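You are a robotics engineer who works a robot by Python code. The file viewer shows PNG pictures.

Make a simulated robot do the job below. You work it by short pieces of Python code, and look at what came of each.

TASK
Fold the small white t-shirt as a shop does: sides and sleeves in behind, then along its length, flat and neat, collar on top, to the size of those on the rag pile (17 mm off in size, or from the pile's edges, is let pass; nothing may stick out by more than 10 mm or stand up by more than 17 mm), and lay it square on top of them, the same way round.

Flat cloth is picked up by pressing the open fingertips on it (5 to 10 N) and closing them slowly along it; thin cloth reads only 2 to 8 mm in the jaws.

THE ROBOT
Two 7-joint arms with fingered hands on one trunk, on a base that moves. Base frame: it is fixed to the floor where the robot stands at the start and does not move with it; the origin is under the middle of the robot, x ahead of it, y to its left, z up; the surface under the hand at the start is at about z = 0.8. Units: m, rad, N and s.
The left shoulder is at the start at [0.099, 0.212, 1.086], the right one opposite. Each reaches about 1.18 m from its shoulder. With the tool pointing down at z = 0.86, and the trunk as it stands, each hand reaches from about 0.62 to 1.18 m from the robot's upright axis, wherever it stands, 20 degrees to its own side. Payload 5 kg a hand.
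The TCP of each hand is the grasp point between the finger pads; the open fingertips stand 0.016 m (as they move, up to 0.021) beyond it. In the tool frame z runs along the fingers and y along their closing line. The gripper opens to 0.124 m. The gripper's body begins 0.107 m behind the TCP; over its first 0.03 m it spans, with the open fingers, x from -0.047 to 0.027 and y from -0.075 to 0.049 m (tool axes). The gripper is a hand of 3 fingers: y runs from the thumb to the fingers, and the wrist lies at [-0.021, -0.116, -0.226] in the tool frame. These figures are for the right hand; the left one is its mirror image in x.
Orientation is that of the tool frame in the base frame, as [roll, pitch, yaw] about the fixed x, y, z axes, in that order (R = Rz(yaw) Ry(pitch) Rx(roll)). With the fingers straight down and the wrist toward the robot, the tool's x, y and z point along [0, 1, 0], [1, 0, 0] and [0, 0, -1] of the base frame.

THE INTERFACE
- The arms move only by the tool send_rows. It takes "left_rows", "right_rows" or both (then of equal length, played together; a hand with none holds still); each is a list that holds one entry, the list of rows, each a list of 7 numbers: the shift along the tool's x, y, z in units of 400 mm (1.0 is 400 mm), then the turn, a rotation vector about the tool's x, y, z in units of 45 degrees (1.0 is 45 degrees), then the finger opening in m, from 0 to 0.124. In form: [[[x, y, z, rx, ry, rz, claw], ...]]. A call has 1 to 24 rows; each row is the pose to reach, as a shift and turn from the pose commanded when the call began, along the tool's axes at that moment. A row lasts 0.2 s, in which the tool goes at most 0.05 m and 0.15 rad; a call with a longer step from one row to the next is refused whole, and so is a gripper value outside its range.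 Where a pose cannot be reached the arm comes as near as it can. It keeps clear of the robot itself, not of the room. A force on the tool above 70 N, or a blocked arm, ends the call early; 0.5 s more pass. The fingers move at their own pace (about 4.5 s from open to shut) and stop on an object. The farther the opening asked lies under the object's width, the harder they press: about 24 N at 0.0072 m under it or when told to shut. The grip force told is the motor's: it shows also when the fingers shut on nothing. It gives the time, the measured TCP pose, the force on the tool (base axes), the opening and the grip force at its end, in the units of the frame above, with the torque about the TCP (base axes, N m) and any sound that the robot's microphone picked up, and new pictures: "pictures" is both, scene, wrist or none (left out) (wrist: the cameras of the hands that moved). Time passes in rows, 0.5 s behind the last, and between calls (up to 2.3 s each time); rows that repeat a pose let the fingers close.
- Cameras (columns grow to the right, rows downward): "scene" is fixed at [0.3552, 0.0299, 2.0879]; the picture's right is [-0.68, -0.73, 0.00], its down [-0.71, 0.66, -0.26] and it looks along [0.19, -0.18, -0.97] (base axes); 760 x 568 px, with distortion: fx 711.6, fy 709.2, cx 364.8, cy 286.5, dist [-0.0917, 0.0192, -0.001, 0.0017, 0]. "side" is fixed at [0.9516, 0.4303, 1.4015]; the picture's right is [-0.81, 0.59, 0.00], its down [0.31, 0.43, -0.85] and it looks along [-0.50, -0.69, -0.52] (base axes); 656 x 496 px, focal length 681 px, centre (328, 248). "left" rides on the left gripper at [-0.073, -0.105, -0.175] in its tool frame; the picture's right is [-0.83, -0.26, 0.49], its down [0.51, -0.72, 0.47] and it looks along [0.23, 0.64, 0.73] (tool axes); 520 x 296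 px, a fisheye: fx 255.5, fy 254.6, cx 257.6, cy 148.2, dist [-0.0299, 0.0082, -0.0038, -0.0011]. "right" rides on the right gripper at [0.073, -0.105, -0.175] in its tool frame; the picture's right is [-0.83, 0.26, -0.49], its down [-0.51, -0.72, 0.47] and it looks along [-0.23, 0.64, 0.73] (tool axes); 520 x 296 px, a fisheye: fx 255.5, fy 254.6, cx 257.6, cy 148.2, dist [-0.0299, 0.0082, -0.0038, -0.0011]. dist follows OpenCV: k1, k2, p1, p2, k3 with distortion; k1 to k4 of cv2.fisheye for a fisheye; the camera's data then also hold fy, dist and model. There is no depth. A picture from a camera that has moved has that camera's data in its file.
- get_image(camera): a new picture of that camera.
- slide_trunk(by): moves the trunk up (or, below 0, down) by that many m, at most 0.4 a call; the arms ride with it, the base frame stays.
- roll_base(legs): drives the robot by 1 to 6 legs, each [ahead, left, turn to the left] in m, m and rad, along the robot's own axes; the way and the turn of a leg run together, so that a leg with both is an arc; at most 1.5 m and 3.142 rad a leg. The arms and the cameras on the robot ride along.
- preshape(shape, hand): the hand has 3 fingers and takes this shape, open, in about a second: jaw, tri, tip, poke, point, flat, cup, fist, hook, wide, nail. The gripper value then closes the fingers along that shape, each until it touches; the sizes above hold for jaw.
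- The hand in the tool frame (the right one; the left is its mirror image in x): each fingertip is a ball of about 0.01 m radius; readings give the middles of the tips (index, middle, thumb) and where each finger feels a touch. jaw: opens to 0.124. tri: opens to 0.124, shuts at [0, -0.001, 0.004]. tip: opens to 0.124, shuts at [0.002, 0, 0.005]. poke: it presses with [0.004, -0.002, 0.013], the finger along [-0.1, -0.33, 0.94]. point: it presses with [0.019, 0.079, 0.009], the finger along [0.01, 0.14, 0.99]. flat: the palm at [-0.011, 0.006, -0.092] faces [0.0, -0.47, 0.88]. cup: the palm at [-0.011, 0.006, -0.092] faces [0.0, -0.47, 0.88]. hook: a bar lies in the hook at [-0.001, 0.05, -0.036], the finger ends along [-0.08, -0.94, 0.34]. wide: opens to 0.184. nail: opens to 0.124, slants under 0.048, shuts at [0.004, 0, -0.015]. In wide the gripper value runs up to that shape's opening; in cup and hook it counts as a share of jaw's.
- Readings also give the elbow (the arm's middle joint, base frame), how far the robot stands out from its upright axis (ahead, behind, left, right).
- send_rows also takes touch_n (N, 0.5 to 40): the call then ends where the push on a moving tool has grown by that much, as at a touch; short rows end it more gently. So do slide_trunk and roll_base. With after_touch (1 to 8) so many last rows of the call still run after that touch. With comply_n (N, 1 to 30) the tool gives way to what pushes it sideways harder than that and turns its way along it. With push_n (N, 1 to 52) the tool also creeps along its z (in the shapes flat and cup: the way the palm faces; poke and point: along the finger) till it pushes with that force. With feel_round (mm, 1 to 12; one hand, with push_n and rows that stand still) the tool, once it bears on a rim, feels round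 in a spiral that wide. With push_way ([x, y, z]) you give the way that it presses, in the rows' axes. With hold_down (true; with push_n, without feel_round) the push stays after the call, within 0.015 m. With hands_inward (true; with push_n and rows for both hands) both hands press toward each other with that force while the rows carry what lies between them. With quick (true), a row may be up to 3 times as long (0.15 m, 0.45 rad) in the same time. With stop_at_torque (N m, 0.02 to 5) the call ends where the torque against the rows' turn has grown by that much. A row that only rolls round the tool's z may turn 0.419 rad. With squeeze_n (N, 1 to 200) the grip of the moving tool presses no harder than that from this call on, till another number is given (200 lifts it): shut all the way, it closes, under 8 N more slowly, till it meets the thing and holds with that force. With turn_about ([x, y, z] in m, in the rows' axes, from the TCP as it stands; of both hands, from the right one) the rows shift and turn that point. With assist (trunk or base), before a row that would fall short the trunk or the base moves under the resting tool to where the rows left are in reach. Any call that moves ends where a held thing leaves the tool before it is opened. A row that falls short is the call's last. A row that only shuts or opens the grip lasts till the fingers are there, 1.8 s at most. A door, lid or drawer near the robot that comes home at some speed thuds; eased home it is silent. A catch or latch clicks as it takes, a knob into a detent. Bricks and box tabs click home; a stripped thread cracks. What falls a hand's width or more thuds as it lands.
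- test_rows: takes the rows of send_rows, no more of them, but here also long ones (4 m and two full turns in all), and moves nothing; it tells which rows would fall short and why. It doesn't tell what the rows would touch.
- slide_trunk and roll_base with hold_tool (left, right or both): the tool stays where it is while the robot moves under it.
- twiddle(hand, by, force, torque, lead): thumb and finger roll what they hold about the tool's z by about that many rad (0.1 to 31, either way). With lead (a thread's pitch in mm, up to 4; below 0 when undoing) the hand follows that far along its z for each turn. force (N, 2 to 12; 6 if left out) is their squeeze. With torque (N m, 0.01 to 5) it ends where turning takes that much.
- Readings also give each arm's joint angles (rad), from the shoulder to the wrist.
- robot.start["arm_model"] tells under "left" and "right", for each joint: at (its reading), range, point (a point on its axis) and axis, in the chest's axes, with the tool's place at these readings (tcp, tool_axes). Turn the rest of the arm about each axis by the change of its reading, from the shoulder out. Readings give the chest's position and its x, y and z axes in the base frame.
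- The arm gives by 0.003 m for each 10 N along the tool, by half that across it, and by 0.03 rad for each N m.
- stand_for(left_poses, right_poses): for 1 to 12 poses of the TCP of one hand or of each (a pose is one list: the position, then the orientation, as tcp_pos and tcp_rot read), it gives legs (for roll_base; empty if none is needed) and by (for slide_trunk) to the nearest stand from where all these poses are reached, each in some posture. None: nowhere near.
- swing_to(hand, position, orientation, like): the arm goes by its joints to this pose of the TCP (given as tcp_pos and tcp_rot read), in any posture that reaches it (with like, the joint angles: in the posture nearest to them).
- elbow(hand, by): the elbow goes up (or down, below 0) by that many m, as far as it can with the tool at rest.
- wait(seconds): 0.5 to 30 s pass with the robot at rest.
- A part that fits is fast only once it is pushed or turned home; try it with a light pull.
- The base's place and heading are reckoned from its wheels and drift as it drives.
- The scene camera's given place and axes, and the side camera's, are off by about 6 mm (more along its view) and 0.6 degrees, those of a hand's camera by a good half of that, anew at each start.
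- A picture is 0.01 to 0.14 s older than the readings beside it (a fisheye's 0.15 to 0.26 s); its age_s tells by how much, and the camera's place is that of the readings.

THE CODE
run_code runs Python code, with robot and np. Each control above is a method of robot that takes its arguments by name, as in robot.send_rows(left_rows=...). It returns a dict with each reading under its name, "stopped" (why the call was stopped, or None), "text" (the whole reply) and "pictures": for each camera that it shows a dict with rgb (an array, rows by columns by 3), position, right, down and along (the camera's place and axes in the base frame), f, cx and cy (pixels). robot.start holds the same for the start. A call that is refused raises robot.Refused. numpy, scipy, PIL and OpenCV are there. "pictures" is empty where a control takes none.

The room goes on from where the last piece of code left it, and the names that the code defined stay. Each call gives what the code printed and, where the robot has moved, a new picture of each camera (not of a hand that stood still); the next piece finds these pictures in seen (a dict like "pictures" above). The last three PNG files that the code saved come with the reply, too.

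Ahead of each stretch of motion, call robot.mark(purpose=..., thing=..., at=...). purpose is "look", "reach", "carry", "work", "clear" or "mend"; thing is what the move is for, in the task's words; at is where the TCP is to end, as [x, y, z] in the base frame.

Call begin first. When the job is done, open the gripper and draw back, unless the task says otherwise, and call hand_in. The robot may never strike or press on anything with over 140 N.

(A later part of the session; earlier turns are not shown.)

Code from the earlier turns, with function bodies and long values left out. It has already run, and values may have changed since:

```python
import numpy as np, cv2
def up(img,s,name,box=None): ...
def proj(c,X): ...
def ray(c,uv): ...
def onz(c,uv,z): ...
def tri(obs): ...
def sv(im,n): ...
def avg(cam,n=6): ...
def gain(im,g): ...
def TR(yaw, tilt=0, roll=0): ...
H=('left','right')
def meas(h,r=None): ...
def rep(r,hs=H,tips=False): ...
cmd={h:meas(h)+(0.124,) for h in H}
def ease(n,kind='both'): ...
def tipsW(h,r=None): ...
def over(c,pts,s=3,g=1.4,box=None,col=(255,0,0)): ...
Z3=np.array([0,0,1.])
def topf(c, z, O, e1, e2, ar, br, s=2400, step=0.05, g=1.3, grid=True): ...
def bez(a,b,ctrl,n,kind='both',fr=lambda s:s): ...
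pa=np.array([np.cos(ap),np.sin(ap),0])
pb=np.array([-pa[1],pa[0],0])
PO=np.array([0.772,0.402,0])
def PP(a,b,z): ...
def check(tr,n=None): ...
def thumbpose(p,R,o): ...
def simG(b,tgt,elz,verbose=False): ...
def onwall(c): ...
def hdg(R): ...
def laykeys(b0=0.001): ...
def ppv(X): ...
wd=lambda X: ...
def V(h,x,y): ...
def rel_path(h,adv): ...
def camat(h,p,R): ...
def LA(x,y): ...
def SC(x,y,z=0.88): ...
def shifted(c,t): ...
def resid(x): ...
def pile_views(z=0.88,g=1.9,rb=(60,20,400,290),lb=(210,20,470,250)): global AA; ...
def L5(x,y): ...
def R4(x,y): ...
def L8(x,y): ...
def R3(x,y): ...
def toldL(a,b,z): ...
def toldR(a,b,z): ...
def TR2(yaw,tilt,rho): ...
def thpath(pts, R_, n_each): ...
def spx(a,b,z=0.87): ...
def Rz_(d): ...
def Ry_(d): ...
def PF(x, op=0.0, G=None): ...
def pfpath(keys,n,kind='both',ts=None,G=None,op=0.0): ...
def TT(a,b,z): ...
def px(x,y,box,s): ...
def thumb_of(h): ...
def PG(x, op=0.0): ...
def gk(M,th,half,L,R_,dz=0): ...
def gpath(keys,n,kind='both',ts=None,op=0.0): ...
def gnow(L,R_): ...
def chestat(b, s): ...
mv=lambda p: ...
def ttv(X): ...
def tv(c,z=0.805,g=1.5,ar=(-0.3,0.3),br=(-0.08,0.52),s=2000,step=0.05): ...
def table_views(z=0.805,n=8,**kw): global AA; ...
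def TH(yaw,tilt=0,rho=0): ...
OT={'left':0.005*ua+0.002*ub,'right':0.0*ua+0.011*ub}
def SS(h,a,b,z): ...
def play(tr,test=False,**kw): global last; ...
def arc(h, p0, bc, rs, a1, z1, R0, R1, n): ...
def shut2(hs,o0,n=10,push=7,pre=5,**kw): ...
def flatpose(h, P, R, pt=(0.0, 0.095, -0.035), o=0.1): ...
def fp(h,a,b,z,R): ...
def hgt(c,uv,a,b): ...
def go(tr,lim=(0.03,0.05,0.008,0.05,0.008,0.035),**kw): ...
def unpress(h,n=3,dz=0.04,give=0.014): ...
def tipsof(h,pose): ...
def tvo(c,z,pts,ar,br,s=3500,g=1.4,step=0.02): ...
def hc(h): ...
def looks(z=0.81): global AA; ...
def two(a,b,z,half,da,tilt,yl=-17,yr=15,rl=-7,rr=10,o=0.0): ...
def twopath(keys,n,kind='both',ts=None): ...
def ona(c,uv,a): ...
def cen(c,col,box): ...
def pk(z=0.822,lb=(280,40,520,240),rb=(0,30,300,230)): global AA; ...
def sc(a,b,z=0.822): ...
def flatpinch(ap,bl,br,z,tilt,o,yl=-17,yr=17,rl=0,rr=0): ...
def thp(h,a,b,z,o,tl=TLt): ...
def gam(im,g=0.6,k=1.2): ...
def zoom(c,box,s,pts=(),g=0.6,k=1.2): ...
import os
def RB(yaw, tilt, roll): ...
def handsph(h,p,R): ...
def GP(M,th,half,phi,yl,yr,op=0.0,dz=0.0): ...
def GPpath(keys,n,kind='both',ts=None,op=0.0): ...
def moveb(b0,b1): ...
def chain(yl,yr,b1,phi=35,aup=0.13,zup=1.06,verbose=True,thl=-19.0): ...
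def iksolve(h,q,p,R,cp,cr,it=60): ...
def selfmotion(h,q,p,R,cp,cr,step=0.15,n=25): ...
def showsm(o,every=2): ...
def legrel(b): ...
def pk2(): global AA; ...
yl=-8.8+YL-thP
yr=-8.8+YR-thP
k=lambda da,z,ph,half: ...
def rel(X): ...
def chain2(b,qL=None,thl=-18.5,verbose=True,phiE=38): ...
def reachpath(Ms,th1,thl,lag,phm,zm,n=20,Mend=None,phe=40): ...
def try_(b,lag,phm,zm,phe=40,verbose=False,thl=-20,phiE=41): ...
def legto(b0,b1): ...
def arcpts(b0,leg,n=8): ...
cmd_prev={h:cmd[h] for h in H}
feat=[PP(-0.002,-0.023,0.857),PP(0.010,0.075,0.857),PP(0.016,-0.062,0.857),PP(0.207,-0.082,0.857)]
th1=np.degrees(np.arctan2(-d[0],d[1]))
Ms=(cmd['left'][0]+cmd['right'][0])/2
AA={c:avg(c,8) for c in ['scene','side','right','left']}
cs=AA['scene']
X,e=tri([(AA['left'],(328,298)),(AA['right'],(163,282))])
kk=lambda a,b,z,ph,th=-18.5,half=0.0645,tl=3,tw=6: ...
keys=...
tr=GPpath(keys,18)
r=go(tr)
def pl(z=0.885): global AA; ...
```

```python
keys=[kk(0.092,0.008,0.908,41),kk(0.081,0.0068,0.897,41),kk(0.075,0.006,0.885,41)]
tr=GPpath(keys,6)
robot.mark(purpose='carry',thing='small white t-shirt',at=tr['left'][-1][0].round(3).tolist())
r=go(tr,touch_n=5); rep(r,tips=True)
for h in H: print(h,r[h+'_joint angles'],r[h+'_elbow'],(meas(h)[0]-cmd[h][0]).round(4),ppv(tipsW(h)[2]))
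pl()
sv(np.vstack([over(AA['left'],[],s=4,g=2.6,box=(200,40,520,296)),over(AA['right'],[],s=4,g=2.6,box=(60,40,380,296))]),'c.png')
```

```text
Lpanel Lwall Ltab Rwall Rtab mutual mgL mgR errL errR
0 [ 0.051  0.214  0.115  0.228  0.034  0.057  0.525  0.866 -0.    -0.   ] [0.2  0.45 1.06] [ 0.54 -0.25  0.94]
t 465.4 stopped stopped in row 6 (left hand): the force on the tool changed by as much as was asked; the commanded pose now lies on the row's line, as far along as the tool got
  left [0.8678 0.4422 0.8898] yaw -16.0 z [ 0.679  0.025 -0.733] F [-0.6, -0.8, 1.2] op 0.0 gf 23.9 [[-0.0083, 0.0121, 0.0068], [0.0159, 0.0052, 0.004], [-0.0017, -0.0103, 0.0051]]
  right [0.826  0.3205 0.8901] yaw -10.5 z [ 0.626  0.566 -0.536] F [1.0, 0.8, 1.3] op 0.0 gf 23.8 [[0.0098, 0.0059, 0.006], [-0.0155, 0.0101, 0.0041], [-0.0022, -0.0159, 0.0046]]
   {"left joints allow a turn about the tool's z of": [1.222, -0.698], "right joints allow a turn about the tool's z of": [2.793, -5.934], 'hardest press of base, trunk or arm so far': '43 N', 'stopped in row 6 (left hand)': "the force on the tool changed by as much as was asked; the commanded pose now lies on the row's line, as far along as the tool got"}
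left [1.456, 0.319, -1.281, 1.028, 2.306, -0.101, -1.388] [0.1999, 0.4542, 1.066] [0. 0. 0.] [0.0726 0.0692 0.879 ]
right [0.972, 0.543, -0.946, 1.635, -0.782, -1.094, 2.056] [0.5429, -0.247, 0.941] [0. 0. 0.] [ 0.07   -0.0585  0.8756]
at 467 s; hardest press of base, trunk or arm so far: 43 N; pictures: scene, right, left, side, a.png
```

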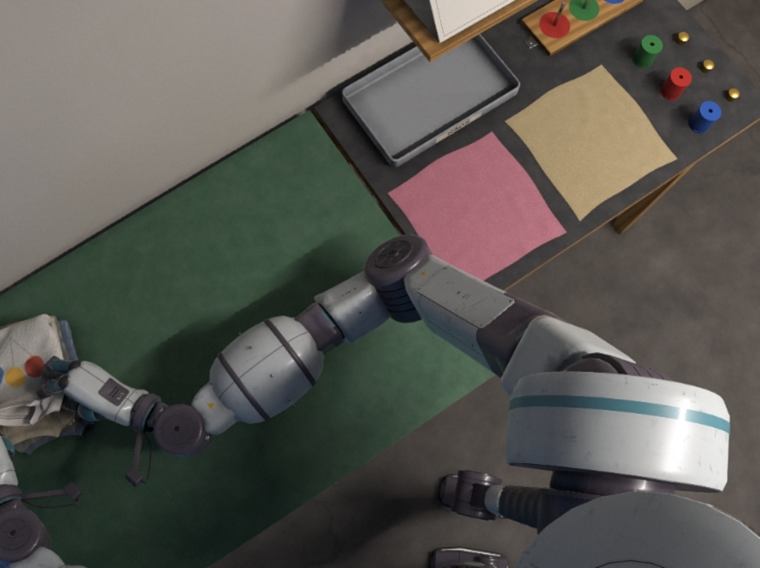

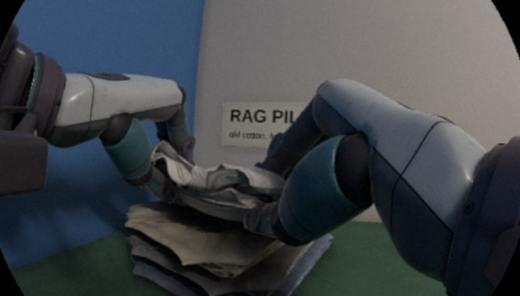

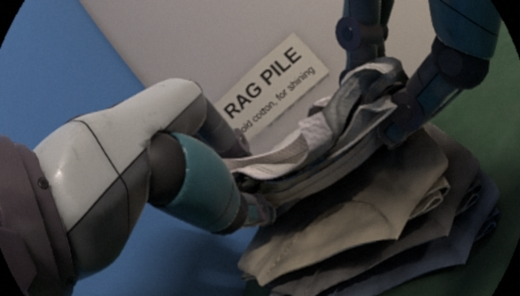

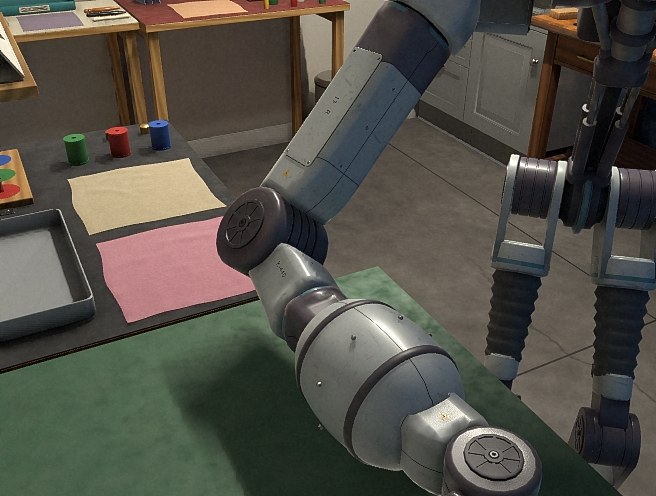

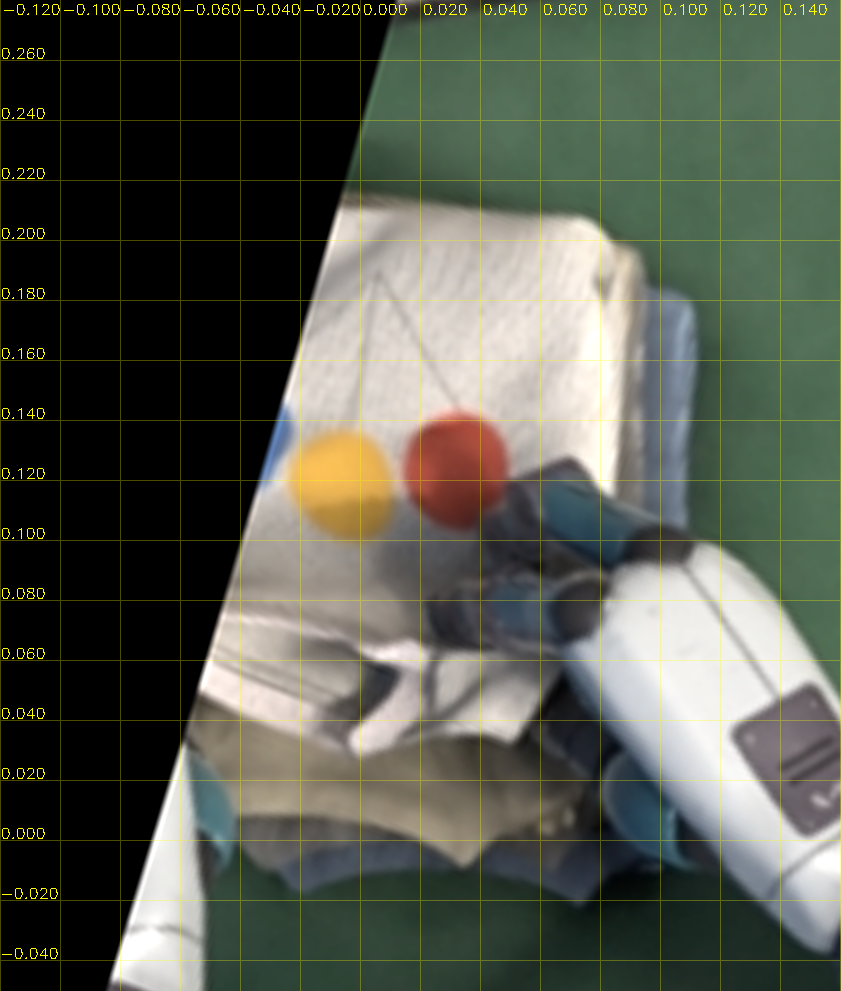

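```python
t0={h:thumb_of(h) for h in H}; R0={h:cmd[h][1] for h in H}
n=16; os_=[min(0.027,0.0055*(i+1)) for i in range(n)]; s_=np.r_[0,0,0,ease(n-3)]
db={'left':0.004,'right':-0.016}; dy={'left':5,'right':0}
tr={h:[thumbpose(t0[h]+s*(-0.105*pa+db[h]*pb)+Z3*(0.0015*min(1,(i+1)/3)),Rz_(dy[h]*s*s)@R0[h],o) for i,(s,o) in enumerate(zip(s_,os_))] for h in H}
print(check(tr,4).round(3))
robot.mark(purpose='clear',thing='small white t-shirt',at=tr['left'][-1][0].round(3).tolist())
r=go(tr,lim=(0.03,0.05,0.008,0.05,0.008,0.028)); rep(r,tips=True)
for h in H: print(h,r[h+'_joint angles'],r[h+'_elbow'],(meas(h)[0]-cmd[h][0]).round(4),[ppv(x) for x in tipsW(h)])
pl()
sv(np.vstack([over(AA['left'],[],s=4,g=2.6,box=(200,40,520,296)),over(AA['right'],[],s=4,g=2.6,box=(60,40,380,296))]),'b.png')
```

```text
Lpanel Lwall Ltab Rwall Rtab mutual mgL mgR errL errR
0 [ 0.052  0.219  0.121  0.235  0.039  0.056  0.55   0.868 -0.    -0.   ] [0.2  0.46 1.07] [ 0.55 -0.25  0.94]
1 [ 0.048  0.227  0.129  0.242  0.041  0.057  0.536  0.821 -0.    -0.   ] [0.17 0.48 1.08] [ 0.54 -0.24  0.94]
2 [ 0.039  0.262  0.129  0.279  0.037  0.062  0.506  0.771 -0.001 -0.   ] [0.14 0.51 1.1 ] [ 0.53 -0.24  0.92]
3 [ 0.035  0.299  0.129  0.317  0.031  0.063  0.466  0.74  -0.    -0.   ] [0.12 0.52 1.11] [ 0.52 -0.23  0.92]
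[ 0.035  0.219  0.121  0.235  0.031  0.056  0.466  0.74  -0.001 -0.   ]
   Lpanel Lwall Ltab Rwall Rtab mutual mgL mgR errL errR
0 [ 0.035  0.219  0.121  0.235  0.031  0.056  0.466  0.74  -0.001 -0.   ] [0.12 0.52 1.11] [ 0.52 -0.23  0.92]
t 471.3 stopped None
  left [0.7807 0.4806 0.8997] yaw -11.3 z [ 0.674  0.082 -0.735] F [0.1, 0.0, 0.1] op 0.0289 gf 0.1 [[-0.0092, 0.0239, 0.0043], [0.0164, 0.0224, 0.0051], [-0.0008, -0.0249, 0.0025]]
  right [0.7317 0.3395 0.9009] yaw -10.4 z [ 0.625  0.566 -0.538] F [-0.3, 0.4, -0.3] op 0.0289 gf 0.1 [[0.009, 0.0229, 0.004], [-0.0166, 0.0231, 0.0057], [0.0001, -0.0243, 0.0025]]
   {"left joints allow a turn about the tool's z of": [3.142, -0.698], "right joints allow a turn about the tool's z of": [2.618, -2.793], 'hardest press of base, trunk or arm so far': '43 N'}
left [1.541, 0.557, -1.508, 1.325, 2.353, 0.119, -1.237] [0.118, 0.523, 1.111] [ 0.0004  0.0009 -0.0005] [array([0.0048, 0.0722, 0.9108]), array([-0.003 ,  0.0965,  0.9133]), array([-0.0349,  0.0743,  0.8813])]
right [0.92, 0.482, -0.983, 1.773, -0.827, -1.244, 1.967] [0.516, -0.233, 0.916] [ 0.0004  0.0006 -0.    ] [array([-0.0042, -0.0608,  0.9189]), array([ 0.0113, -0.0765,  0.9057]), array([-0.0334, -0.0733,  0.8828])]
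at 471 s; hardest press of base, trunk or arm so far: 43 N; pictures: scene, right, left, side, a.png
```

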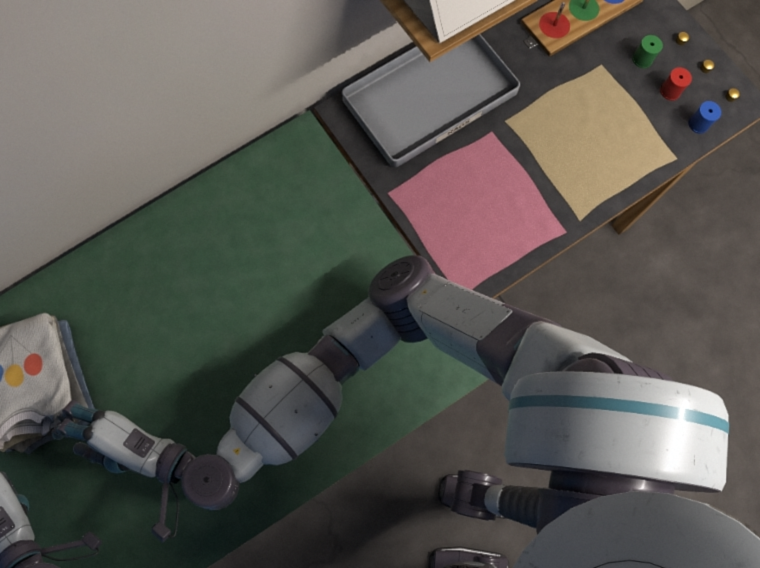

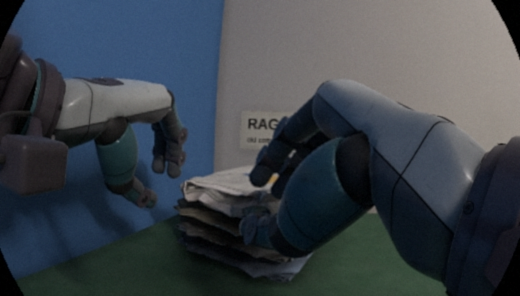

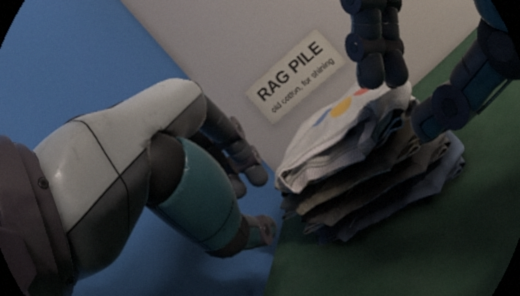

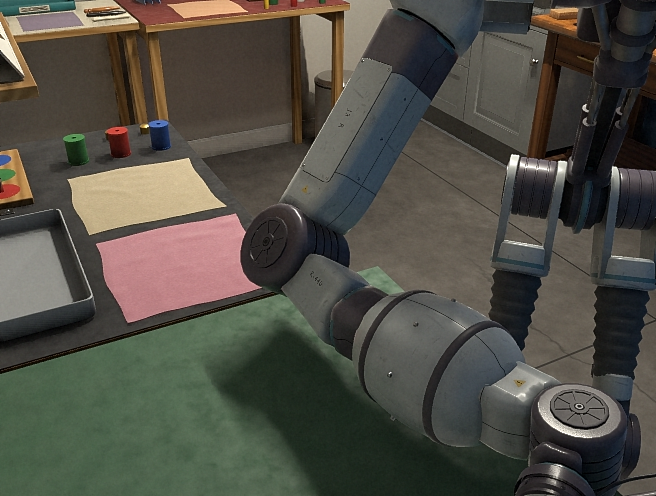

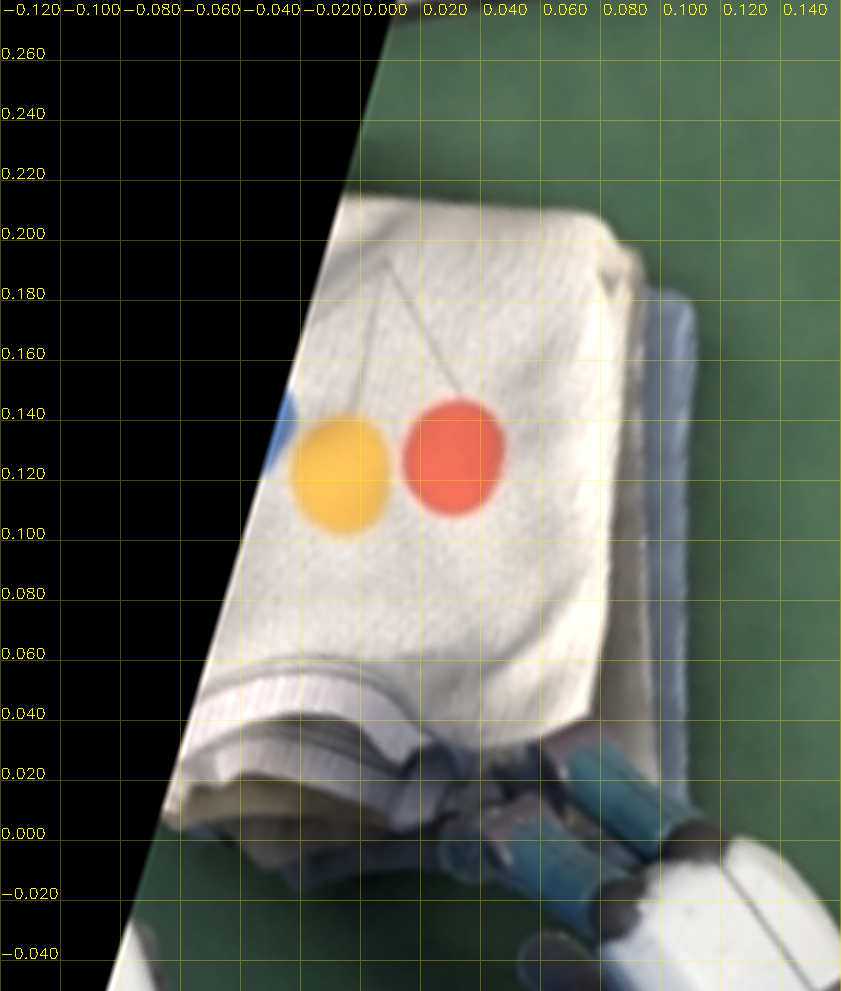

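```python
AA={c:avg(c,14) for c in ['scene','right','left']}
A=over(AA['left'],[],s=7,g=2.4,box=(262,70,472,250)); sv(A,'p1.png')
B=over(AA['right'],[],s=9,g=2.6,box=(165,150,325,290)); sv(B,'p2.png')
up(gain(AA['scene']['rgb'],1.45),9,'p3.png',(0,305,110,465))
for h in ('left','right'): print(h,ppv(AA[h]['position']))
```

```text
left [-0.1823 -0.0568  0.9473]
right [-0.2033 -0.1646  0.9574]
at 471 s; hardest press of base, trunk or arm so far: 43 N; pictures: p1.png, p2.png, p3.png
```

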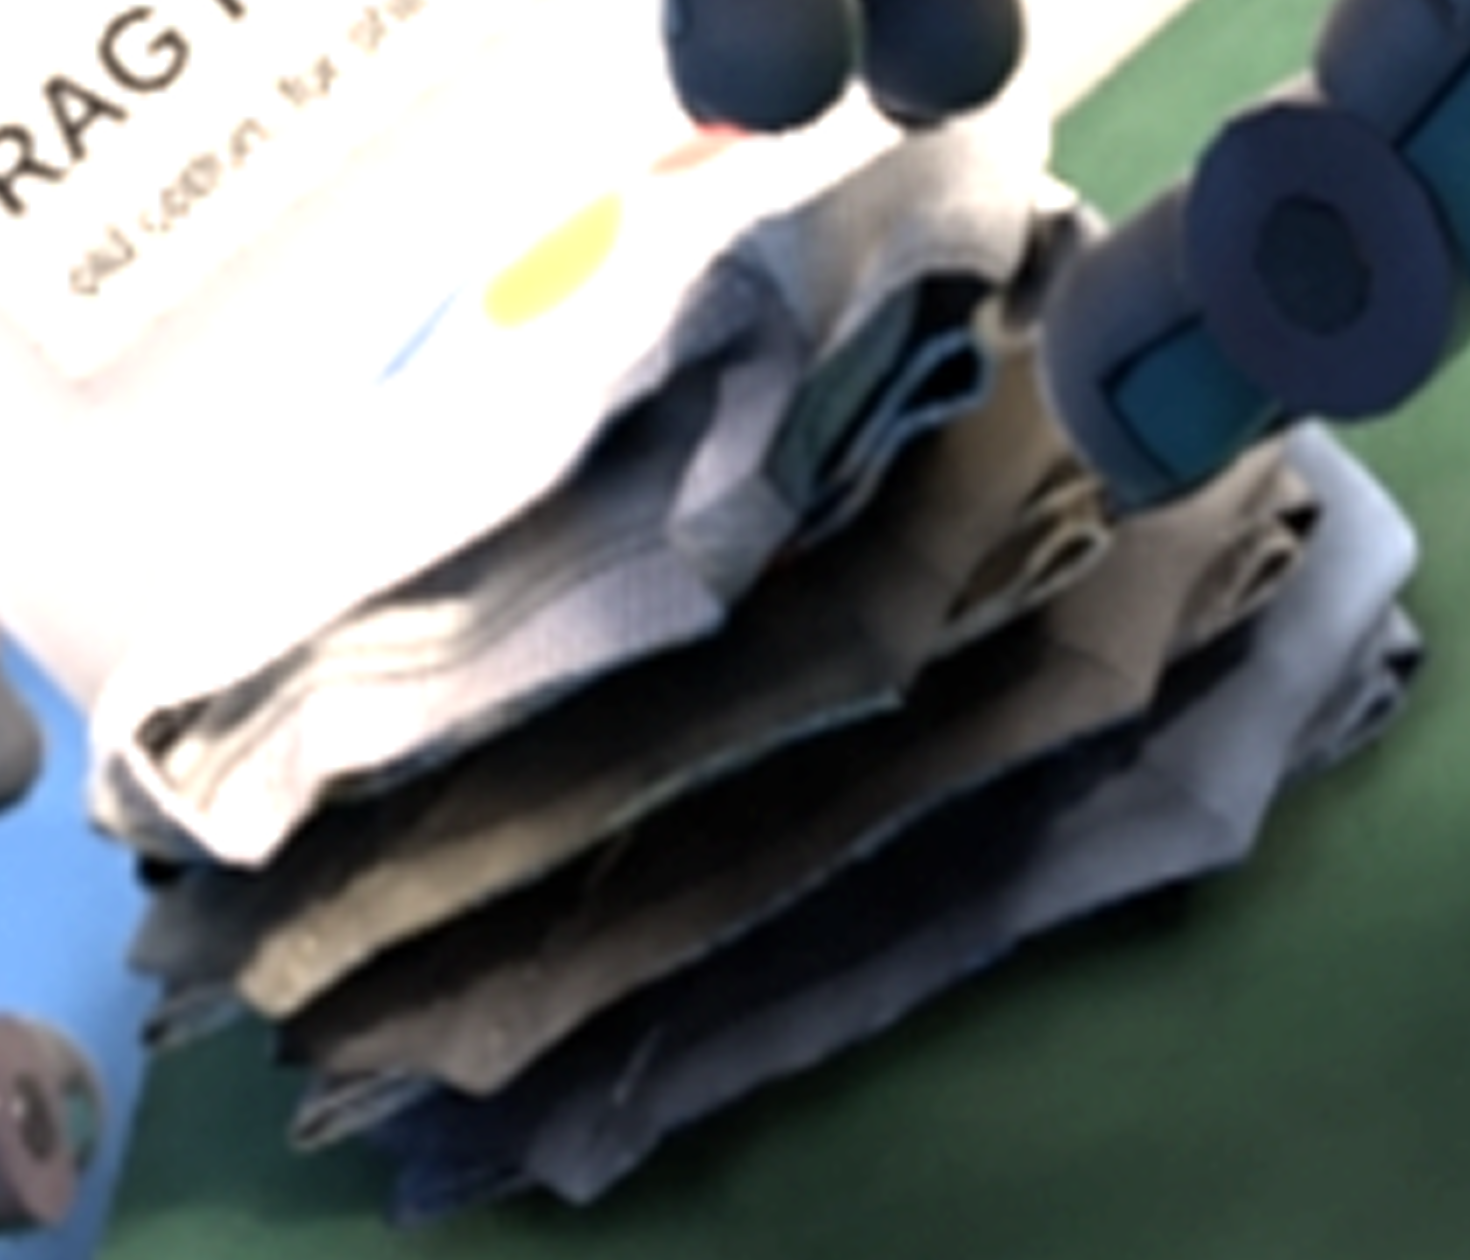

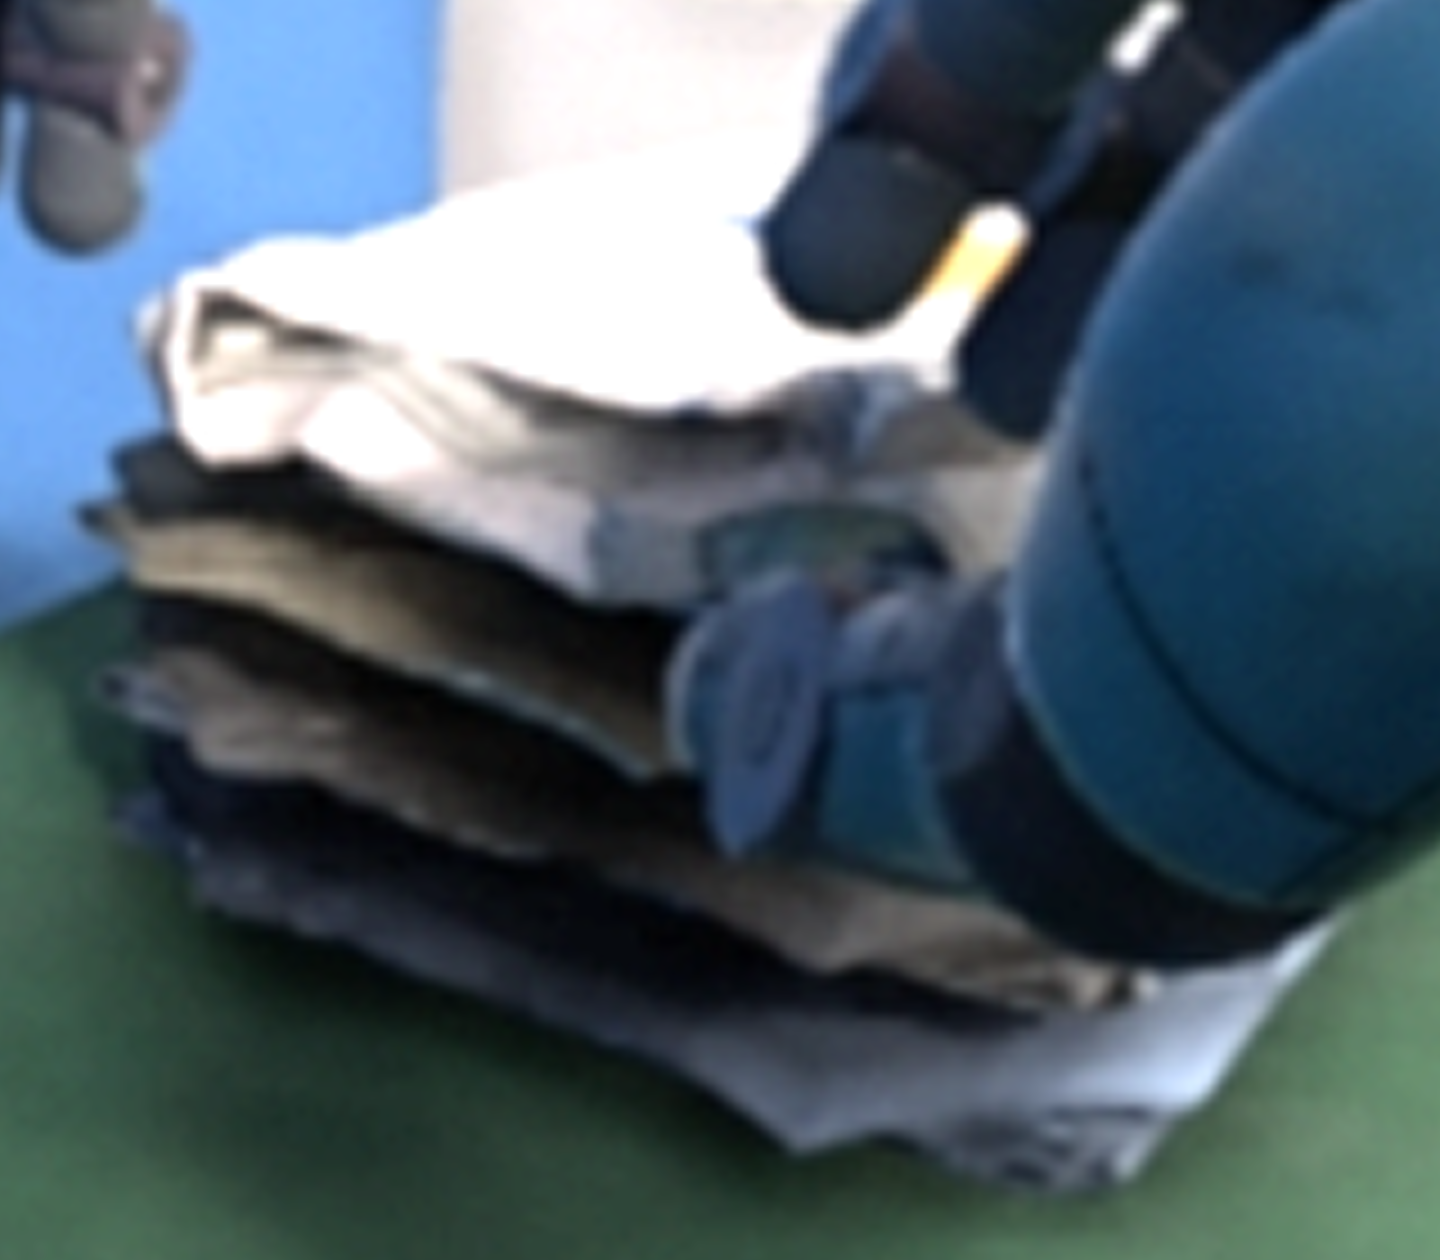

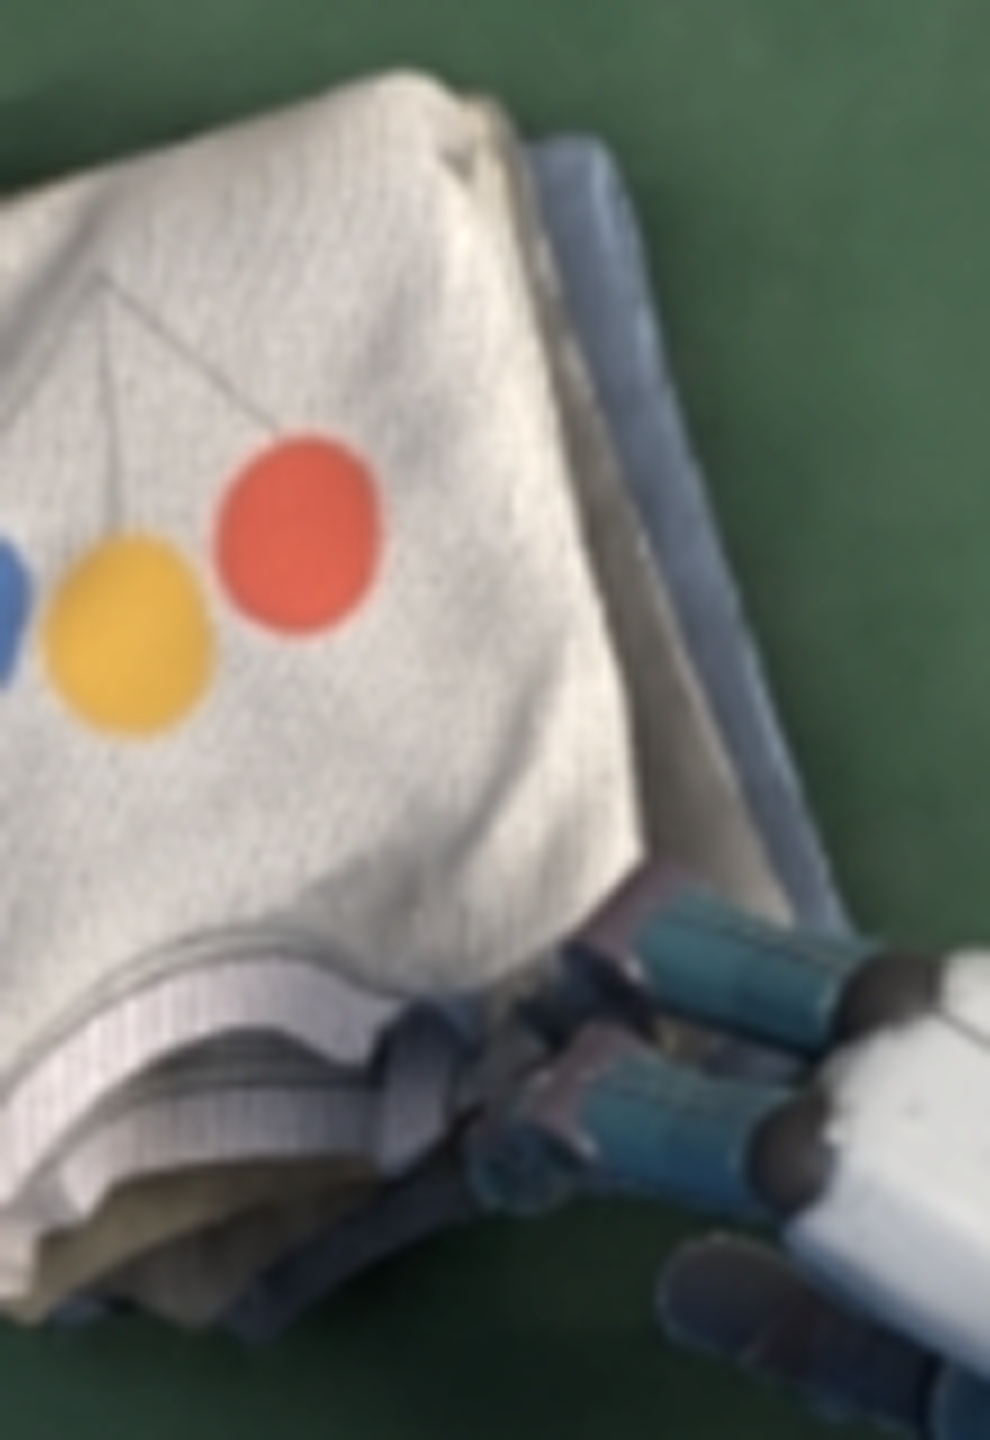

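```python
L_=lambda x,y:(262+x/7-0.5,70+y/7-0.5); R_=lambda x,y:(165+x/9-0.5,150+y/9-0.5); S_=lambda x,y:(x/9-0.5,305+y/9-0.5)
AL1={k:dict(v) for k,v in AA.items()}
Fs={'pile R tip':(L_(900,700),R_(650,780)),'pile L tip':(L_(275,1015),R_(135,585)),'grey R tip':(L_(1140,712),R_(825,975)),'blue R tip':(L_(1243,858),R_(797,1150)),'blue L tip':(L_(585,1200),R_(200,905)),
'white L tip':(L_(255,862),R_(215,462)),'white R tip':(L_(720,620),R_(598,597)),'R tip top':(L_(675,535),R_(598,510)),'kink':(L_(730,260),R_(840,375)),'L front apex':(L_(135,710),R_(205,280)),'back band bump':(L_(330,700),R_(345,385))}
for k,(a,b) in Fs.items():
    X,e=tri([(AA['left'],a),(AA['right'],b)]); print(k,ppv(X),e)
for col,bx in (('yellow',(325,90,360,125)),):
    a=cen(AA['left'],col,bx); b=cen(AA['scene'],col,(0,355,30,395)); X,e=tri([(AA['left'],a),(AA['scene'],b)]); print(col,ppv(X),e)
def rect(c,yaw,pitch,f=1100,w=1300,h=700,g=1.6):
    # virtual upright pinhole at the camera's place; yaw from pa
    al=Rz_(-19.6+yaw)@np.array([np.cos(np.radians(pitch)),0,-np.sin(np.radians(pitch))]); ri=np.cross(al,Z3); ri/=np.linalg.norm(ri); dn=np.cross(al,ri)
    u,v=np.meshgrid(np.arange(w)-w/2,np.arange(h)-h/2); P_=c['position']+al+u.reshape(-1,1)/f*ri+v.reshape(-1,1)/f*dn
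    uv=proj(c,P_).astype(np.float32).reshape(h,w,2)
    return dict(position=c['position'],right=ri,down=dn,along=al,f=f,cx=w/2,cy=h/2,rgb=cv2.remap(gain(c['rgb'],g),uv[...,0],uv[...,1],cv2.INTER_CUBIC))
V1=rect(AA['left'],15,16); V2=rect(AA['right'],36,16)
sv(np.vstack([V1['rgb'],V2['rgb']]),'q1.png')
```

```text
pile R tip [ 0.0288 -0.0202  0.837 ] [array([-0.1, -0.2]), array([-0.1,  0.2])]
pile L tip [0.0659 0.1089 0.8255] [array([0.2, 0.4]), array([ 0.1, -0.3])]
grey R tip [ 0.0272 -0.0473  0.8163] [array([-0.3, -0.6]), array([-0.2,  0.5])]
blue R tip [ 0.0147 -0.0507  0.7963] [array([-0.6, -1.3]), array([-0.5,  1.1])]
blue L tip [0.0331 0.0665 0.7866] [array([-0.6, -1.8]), array([-0.7,  1.3])]
white L tip [0.0715 0.0941 0.8504] [array([0.5, 0.7]), array([ 0.1, -0.6])]
white R tip [ 0.0411 -0.0038  0.8557] [array([-0.,  0.]), array([-0.,  0.])]
R tip top [ 0.0358 -0.0072  0.8707] [array([0.4, 0.6]), array([ 0.1, -0.6])]
kink [ 0.0511 -0.0334  0.8911] [array([1.2, 1.4]), array([ 0.1, -1.5])]
L front apex [0.0587 0.0841 0.8866] [array([1.5, 1.7]), array([ 0.1, -1.7])]
back band bump [0.065  0.06   0.8703] [array([0.1, 0.2]), array([ 0. , -0.2])]
yellow [ 0.1182 -0.0001  0.8955] [array([-1.2,  0.4]), array([ 0.9, -0.4])]
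at 471 s; hardest press of base, trunk or arm so far: 43 N; pictures: q1.png
```

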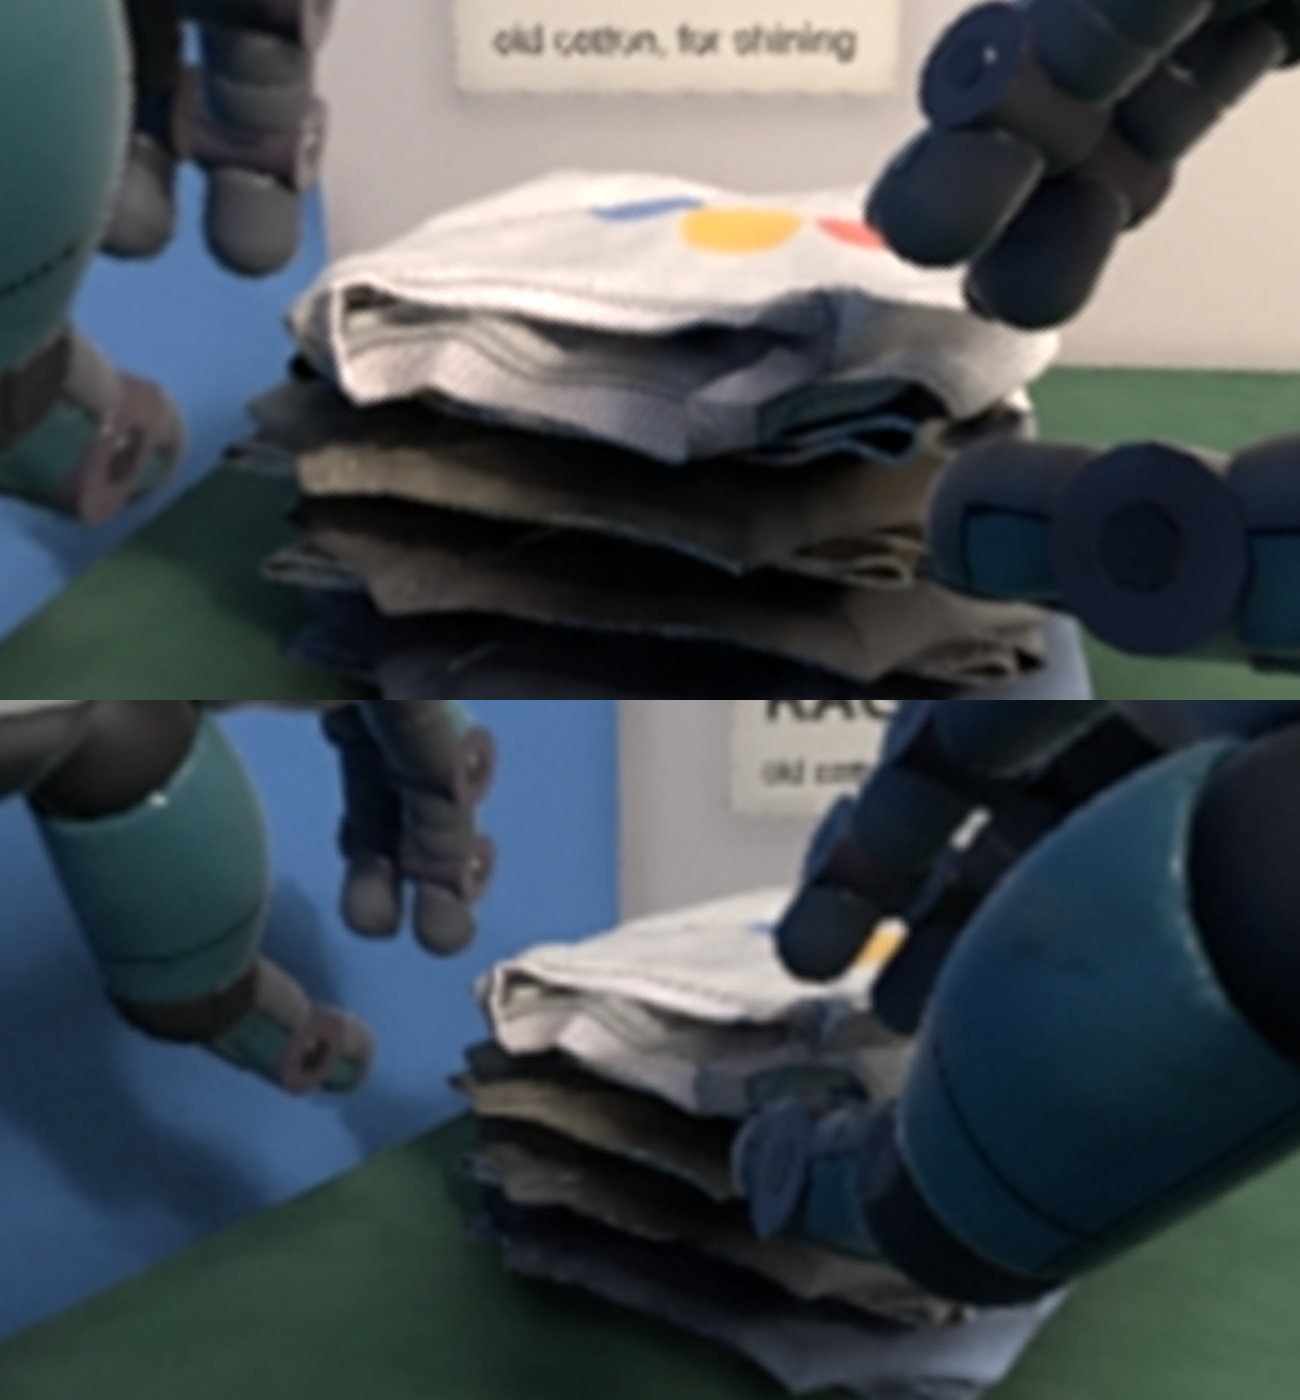

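```python
c=robot.start['pictures']['scene']
sv(tv(c,0.803,ar=(-0.05,0.65),br=(-0.3,0.4),s=1700,step=0.05,g=1.3),'q2.png')
sv(topf(AA['scene'],0.885,PO,-pb,pa,(-0.12,0.16),(-0.05,0.28),s=3000,step=0.02,g=1.4),'q3.png')
print(sorted([int(f.split('_')[0]) for f in os.listdir('pics') if f.endswith('scene.png')])[::60])
```

```text
[0, 281, 544, 767, 936, 1155, 1329, 1505, 1683, 1919, 2095, 2333, 2589, 2816, 3004]
at 471 s; hardest press of base, trunk or arm so far: 43 N; pictures: q2.png, q3.png
```

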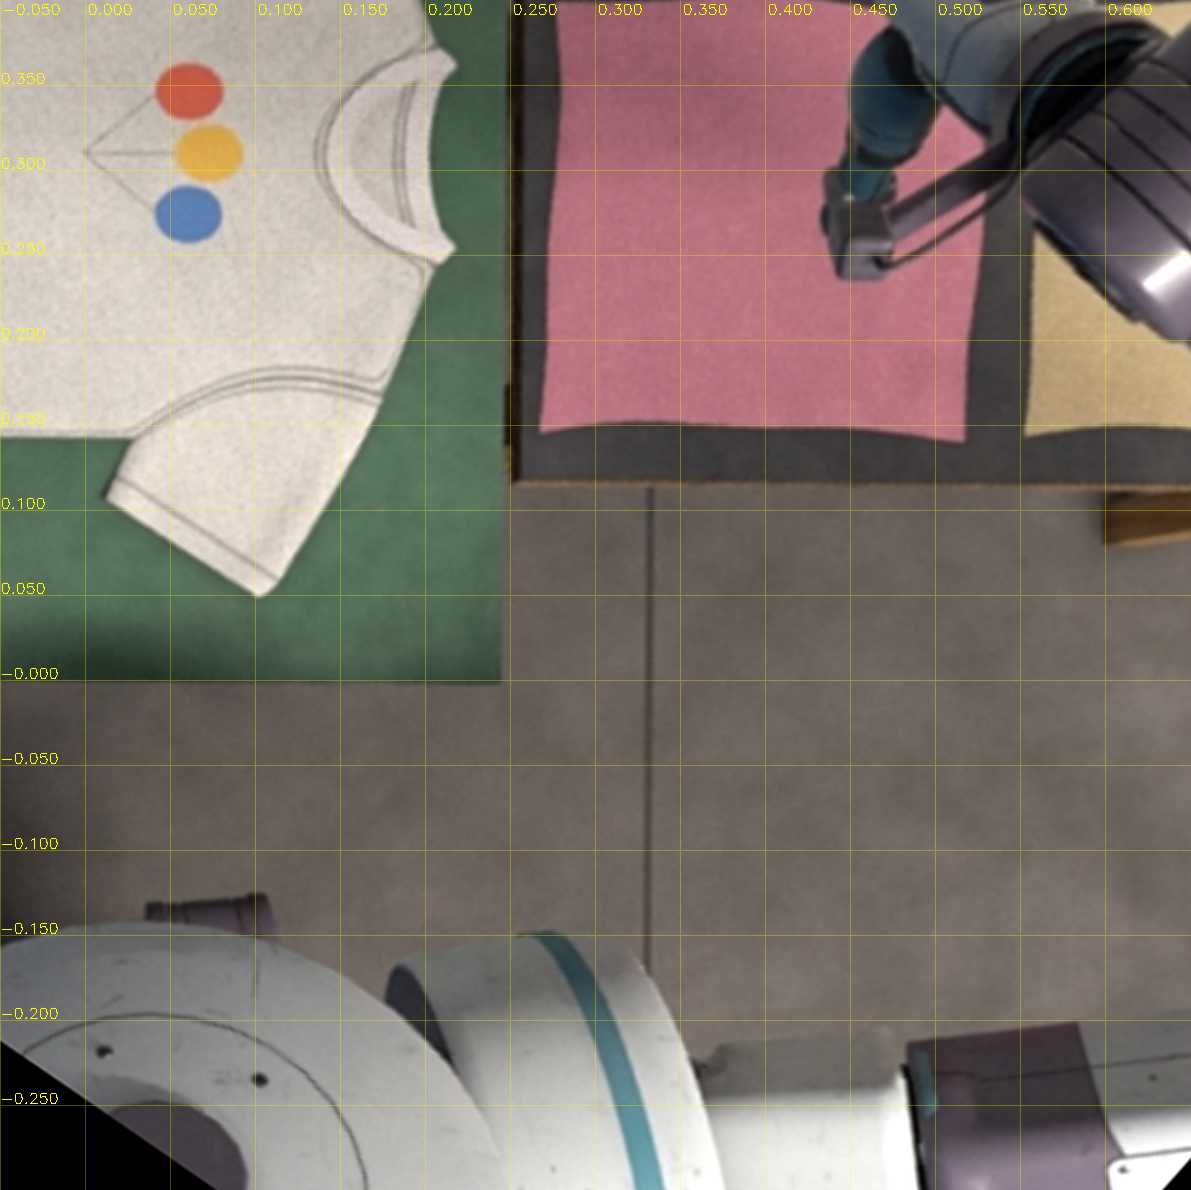

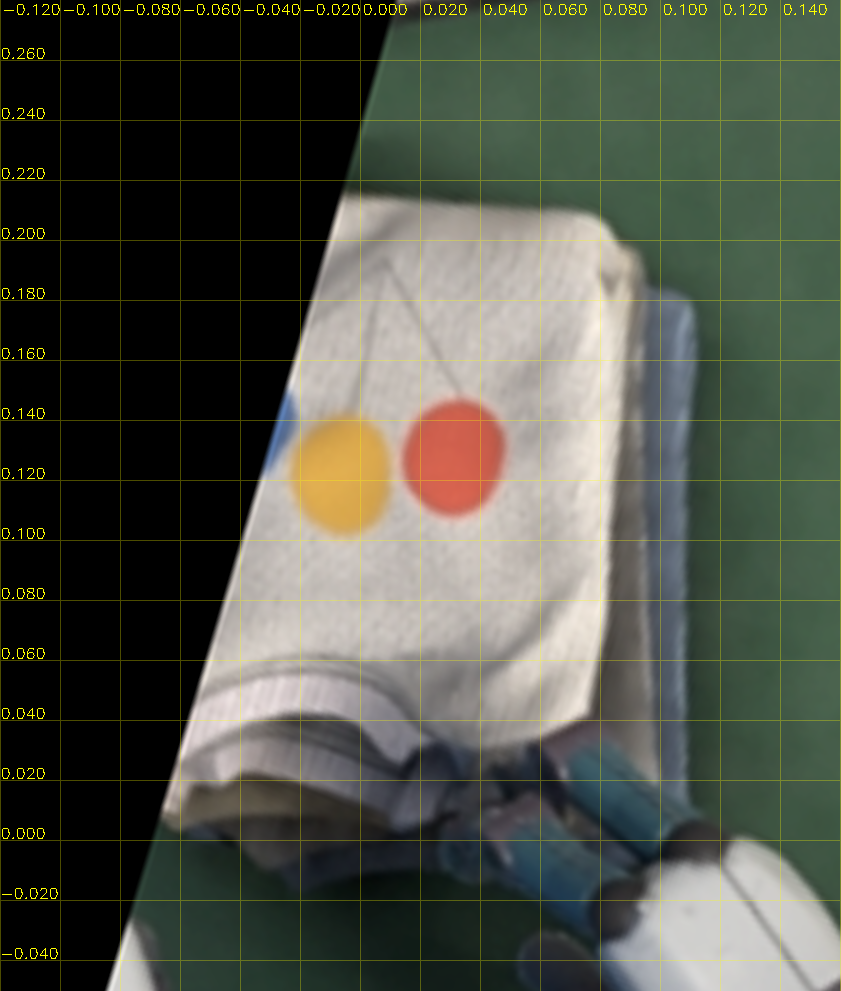

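```python
goal={'left':(PP(-0.005,0.045,1.02),TR2(-4,8,5),0.027),'right':(PP(0.03,-0.17,1.0),TR(42,14),0.027)}
tr={'left':bez(cmd['left'],goal['left'],[cmd['left'][0]+Z3*0.06-0.015*pa-0.01*pb],12),'right':bez(cmd['right'],goal['right'],[cmd['right'][0]+Z3*0.06-0.02*pa-0.03*pb],12)}
print(check(tr,3).round(3))
robot.mark(purpose='clear',thing='small white t-shirt',at=goal['left'][0].round(3).tolist())
r=go(tr); rep(r)
for h in H: print(h,r[h+'_joint angles'],r[h+'_elbow'])
AA={c:avg(c,12) for c in ['scene','right','left']}
sv(topf(AA['scene'],0.885,PO,-pb,pa,(-0.12,0.16),(-0.05,0.28),s=3000,step=0.02,g=1.4),'q1.png')
sv(np.hstack([topf(AA[h],0.885,PO,-pb,pa,(-0.14,0.13),(-0.05,0.28),s=3000,step=0.02,g=1.5) for h in ('left','right')]),'q2.png')
sv(np.vstack([over(AA['left'],[],s=3,g=1.6),over(AA['right'],[],s=3,g=1.6)]),'q3.png')
```

```text
Lpanel Lwall Ltab Rwall Rtab mutual mgL mgR errL errR
0 [ 0.026  0.317  0.143  0.338  0.036  0.068  0.197  0.611 -0.001 -0.002] [0.15 0.54 1.22] [ 0.54 -0.26  0.94]
1 [ 0.027  0.31   0.194  0.315  0.071  0.088  0.026  0.49  -0.001 -0.   ] [0.2  0.51 1.36] [ 0.59 -0.29  1.  ]
2 [ 0.048  0.297  0.247  0.275  0.132  0.113  0.003  0.453 -0.025 -0.   ] [0.24 0.46 1.42] [ 0.62 -0.31  1.06]
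3 [ 0.019  0.283  0.291  0.256  0.191  0.122  0.003  0.458 -0.073 -0.002] [0.27 0.44 1.42] [ 0.64 -0.33  1.1 ]
[ 0.019  0.283  0.143  0.256  0.036  0.068  0.003  0.453 -0.073 -0.002]
   Lpanel Lwall Ltab Rwall Rtab mutual mgL mgR errL errR
0 [ 0.019  0.283  0.143  0.256  0.036  0.068  0.003  0.453 -0.073 -0.002] [0.27 0.44 1.42] [ 0.64 -0.33  1.1 ]
Traceback (most recent call last):
  File "code242", line 5, in <module>
    r=go(tr); rep(r)
  File "code184", line 3, in go
    if (m[:6]<np.array(lim)).any(): raise RuntimeError('clearance '+str(m))
                                    ^^^^^^^^^^^^^^^^^^^^^^^^^^^^^^^^^^^^^^^
RuntimeError: clearance [ 0.0194  0.2832  0.1428  0.2562  0.0356  0.0678  0.0026  0.4533 -0.0727 -0.0018]
at 471 s; hardest press of base, trunk or arm so far: 43 N; pictures: none, as the robot has not moved
```

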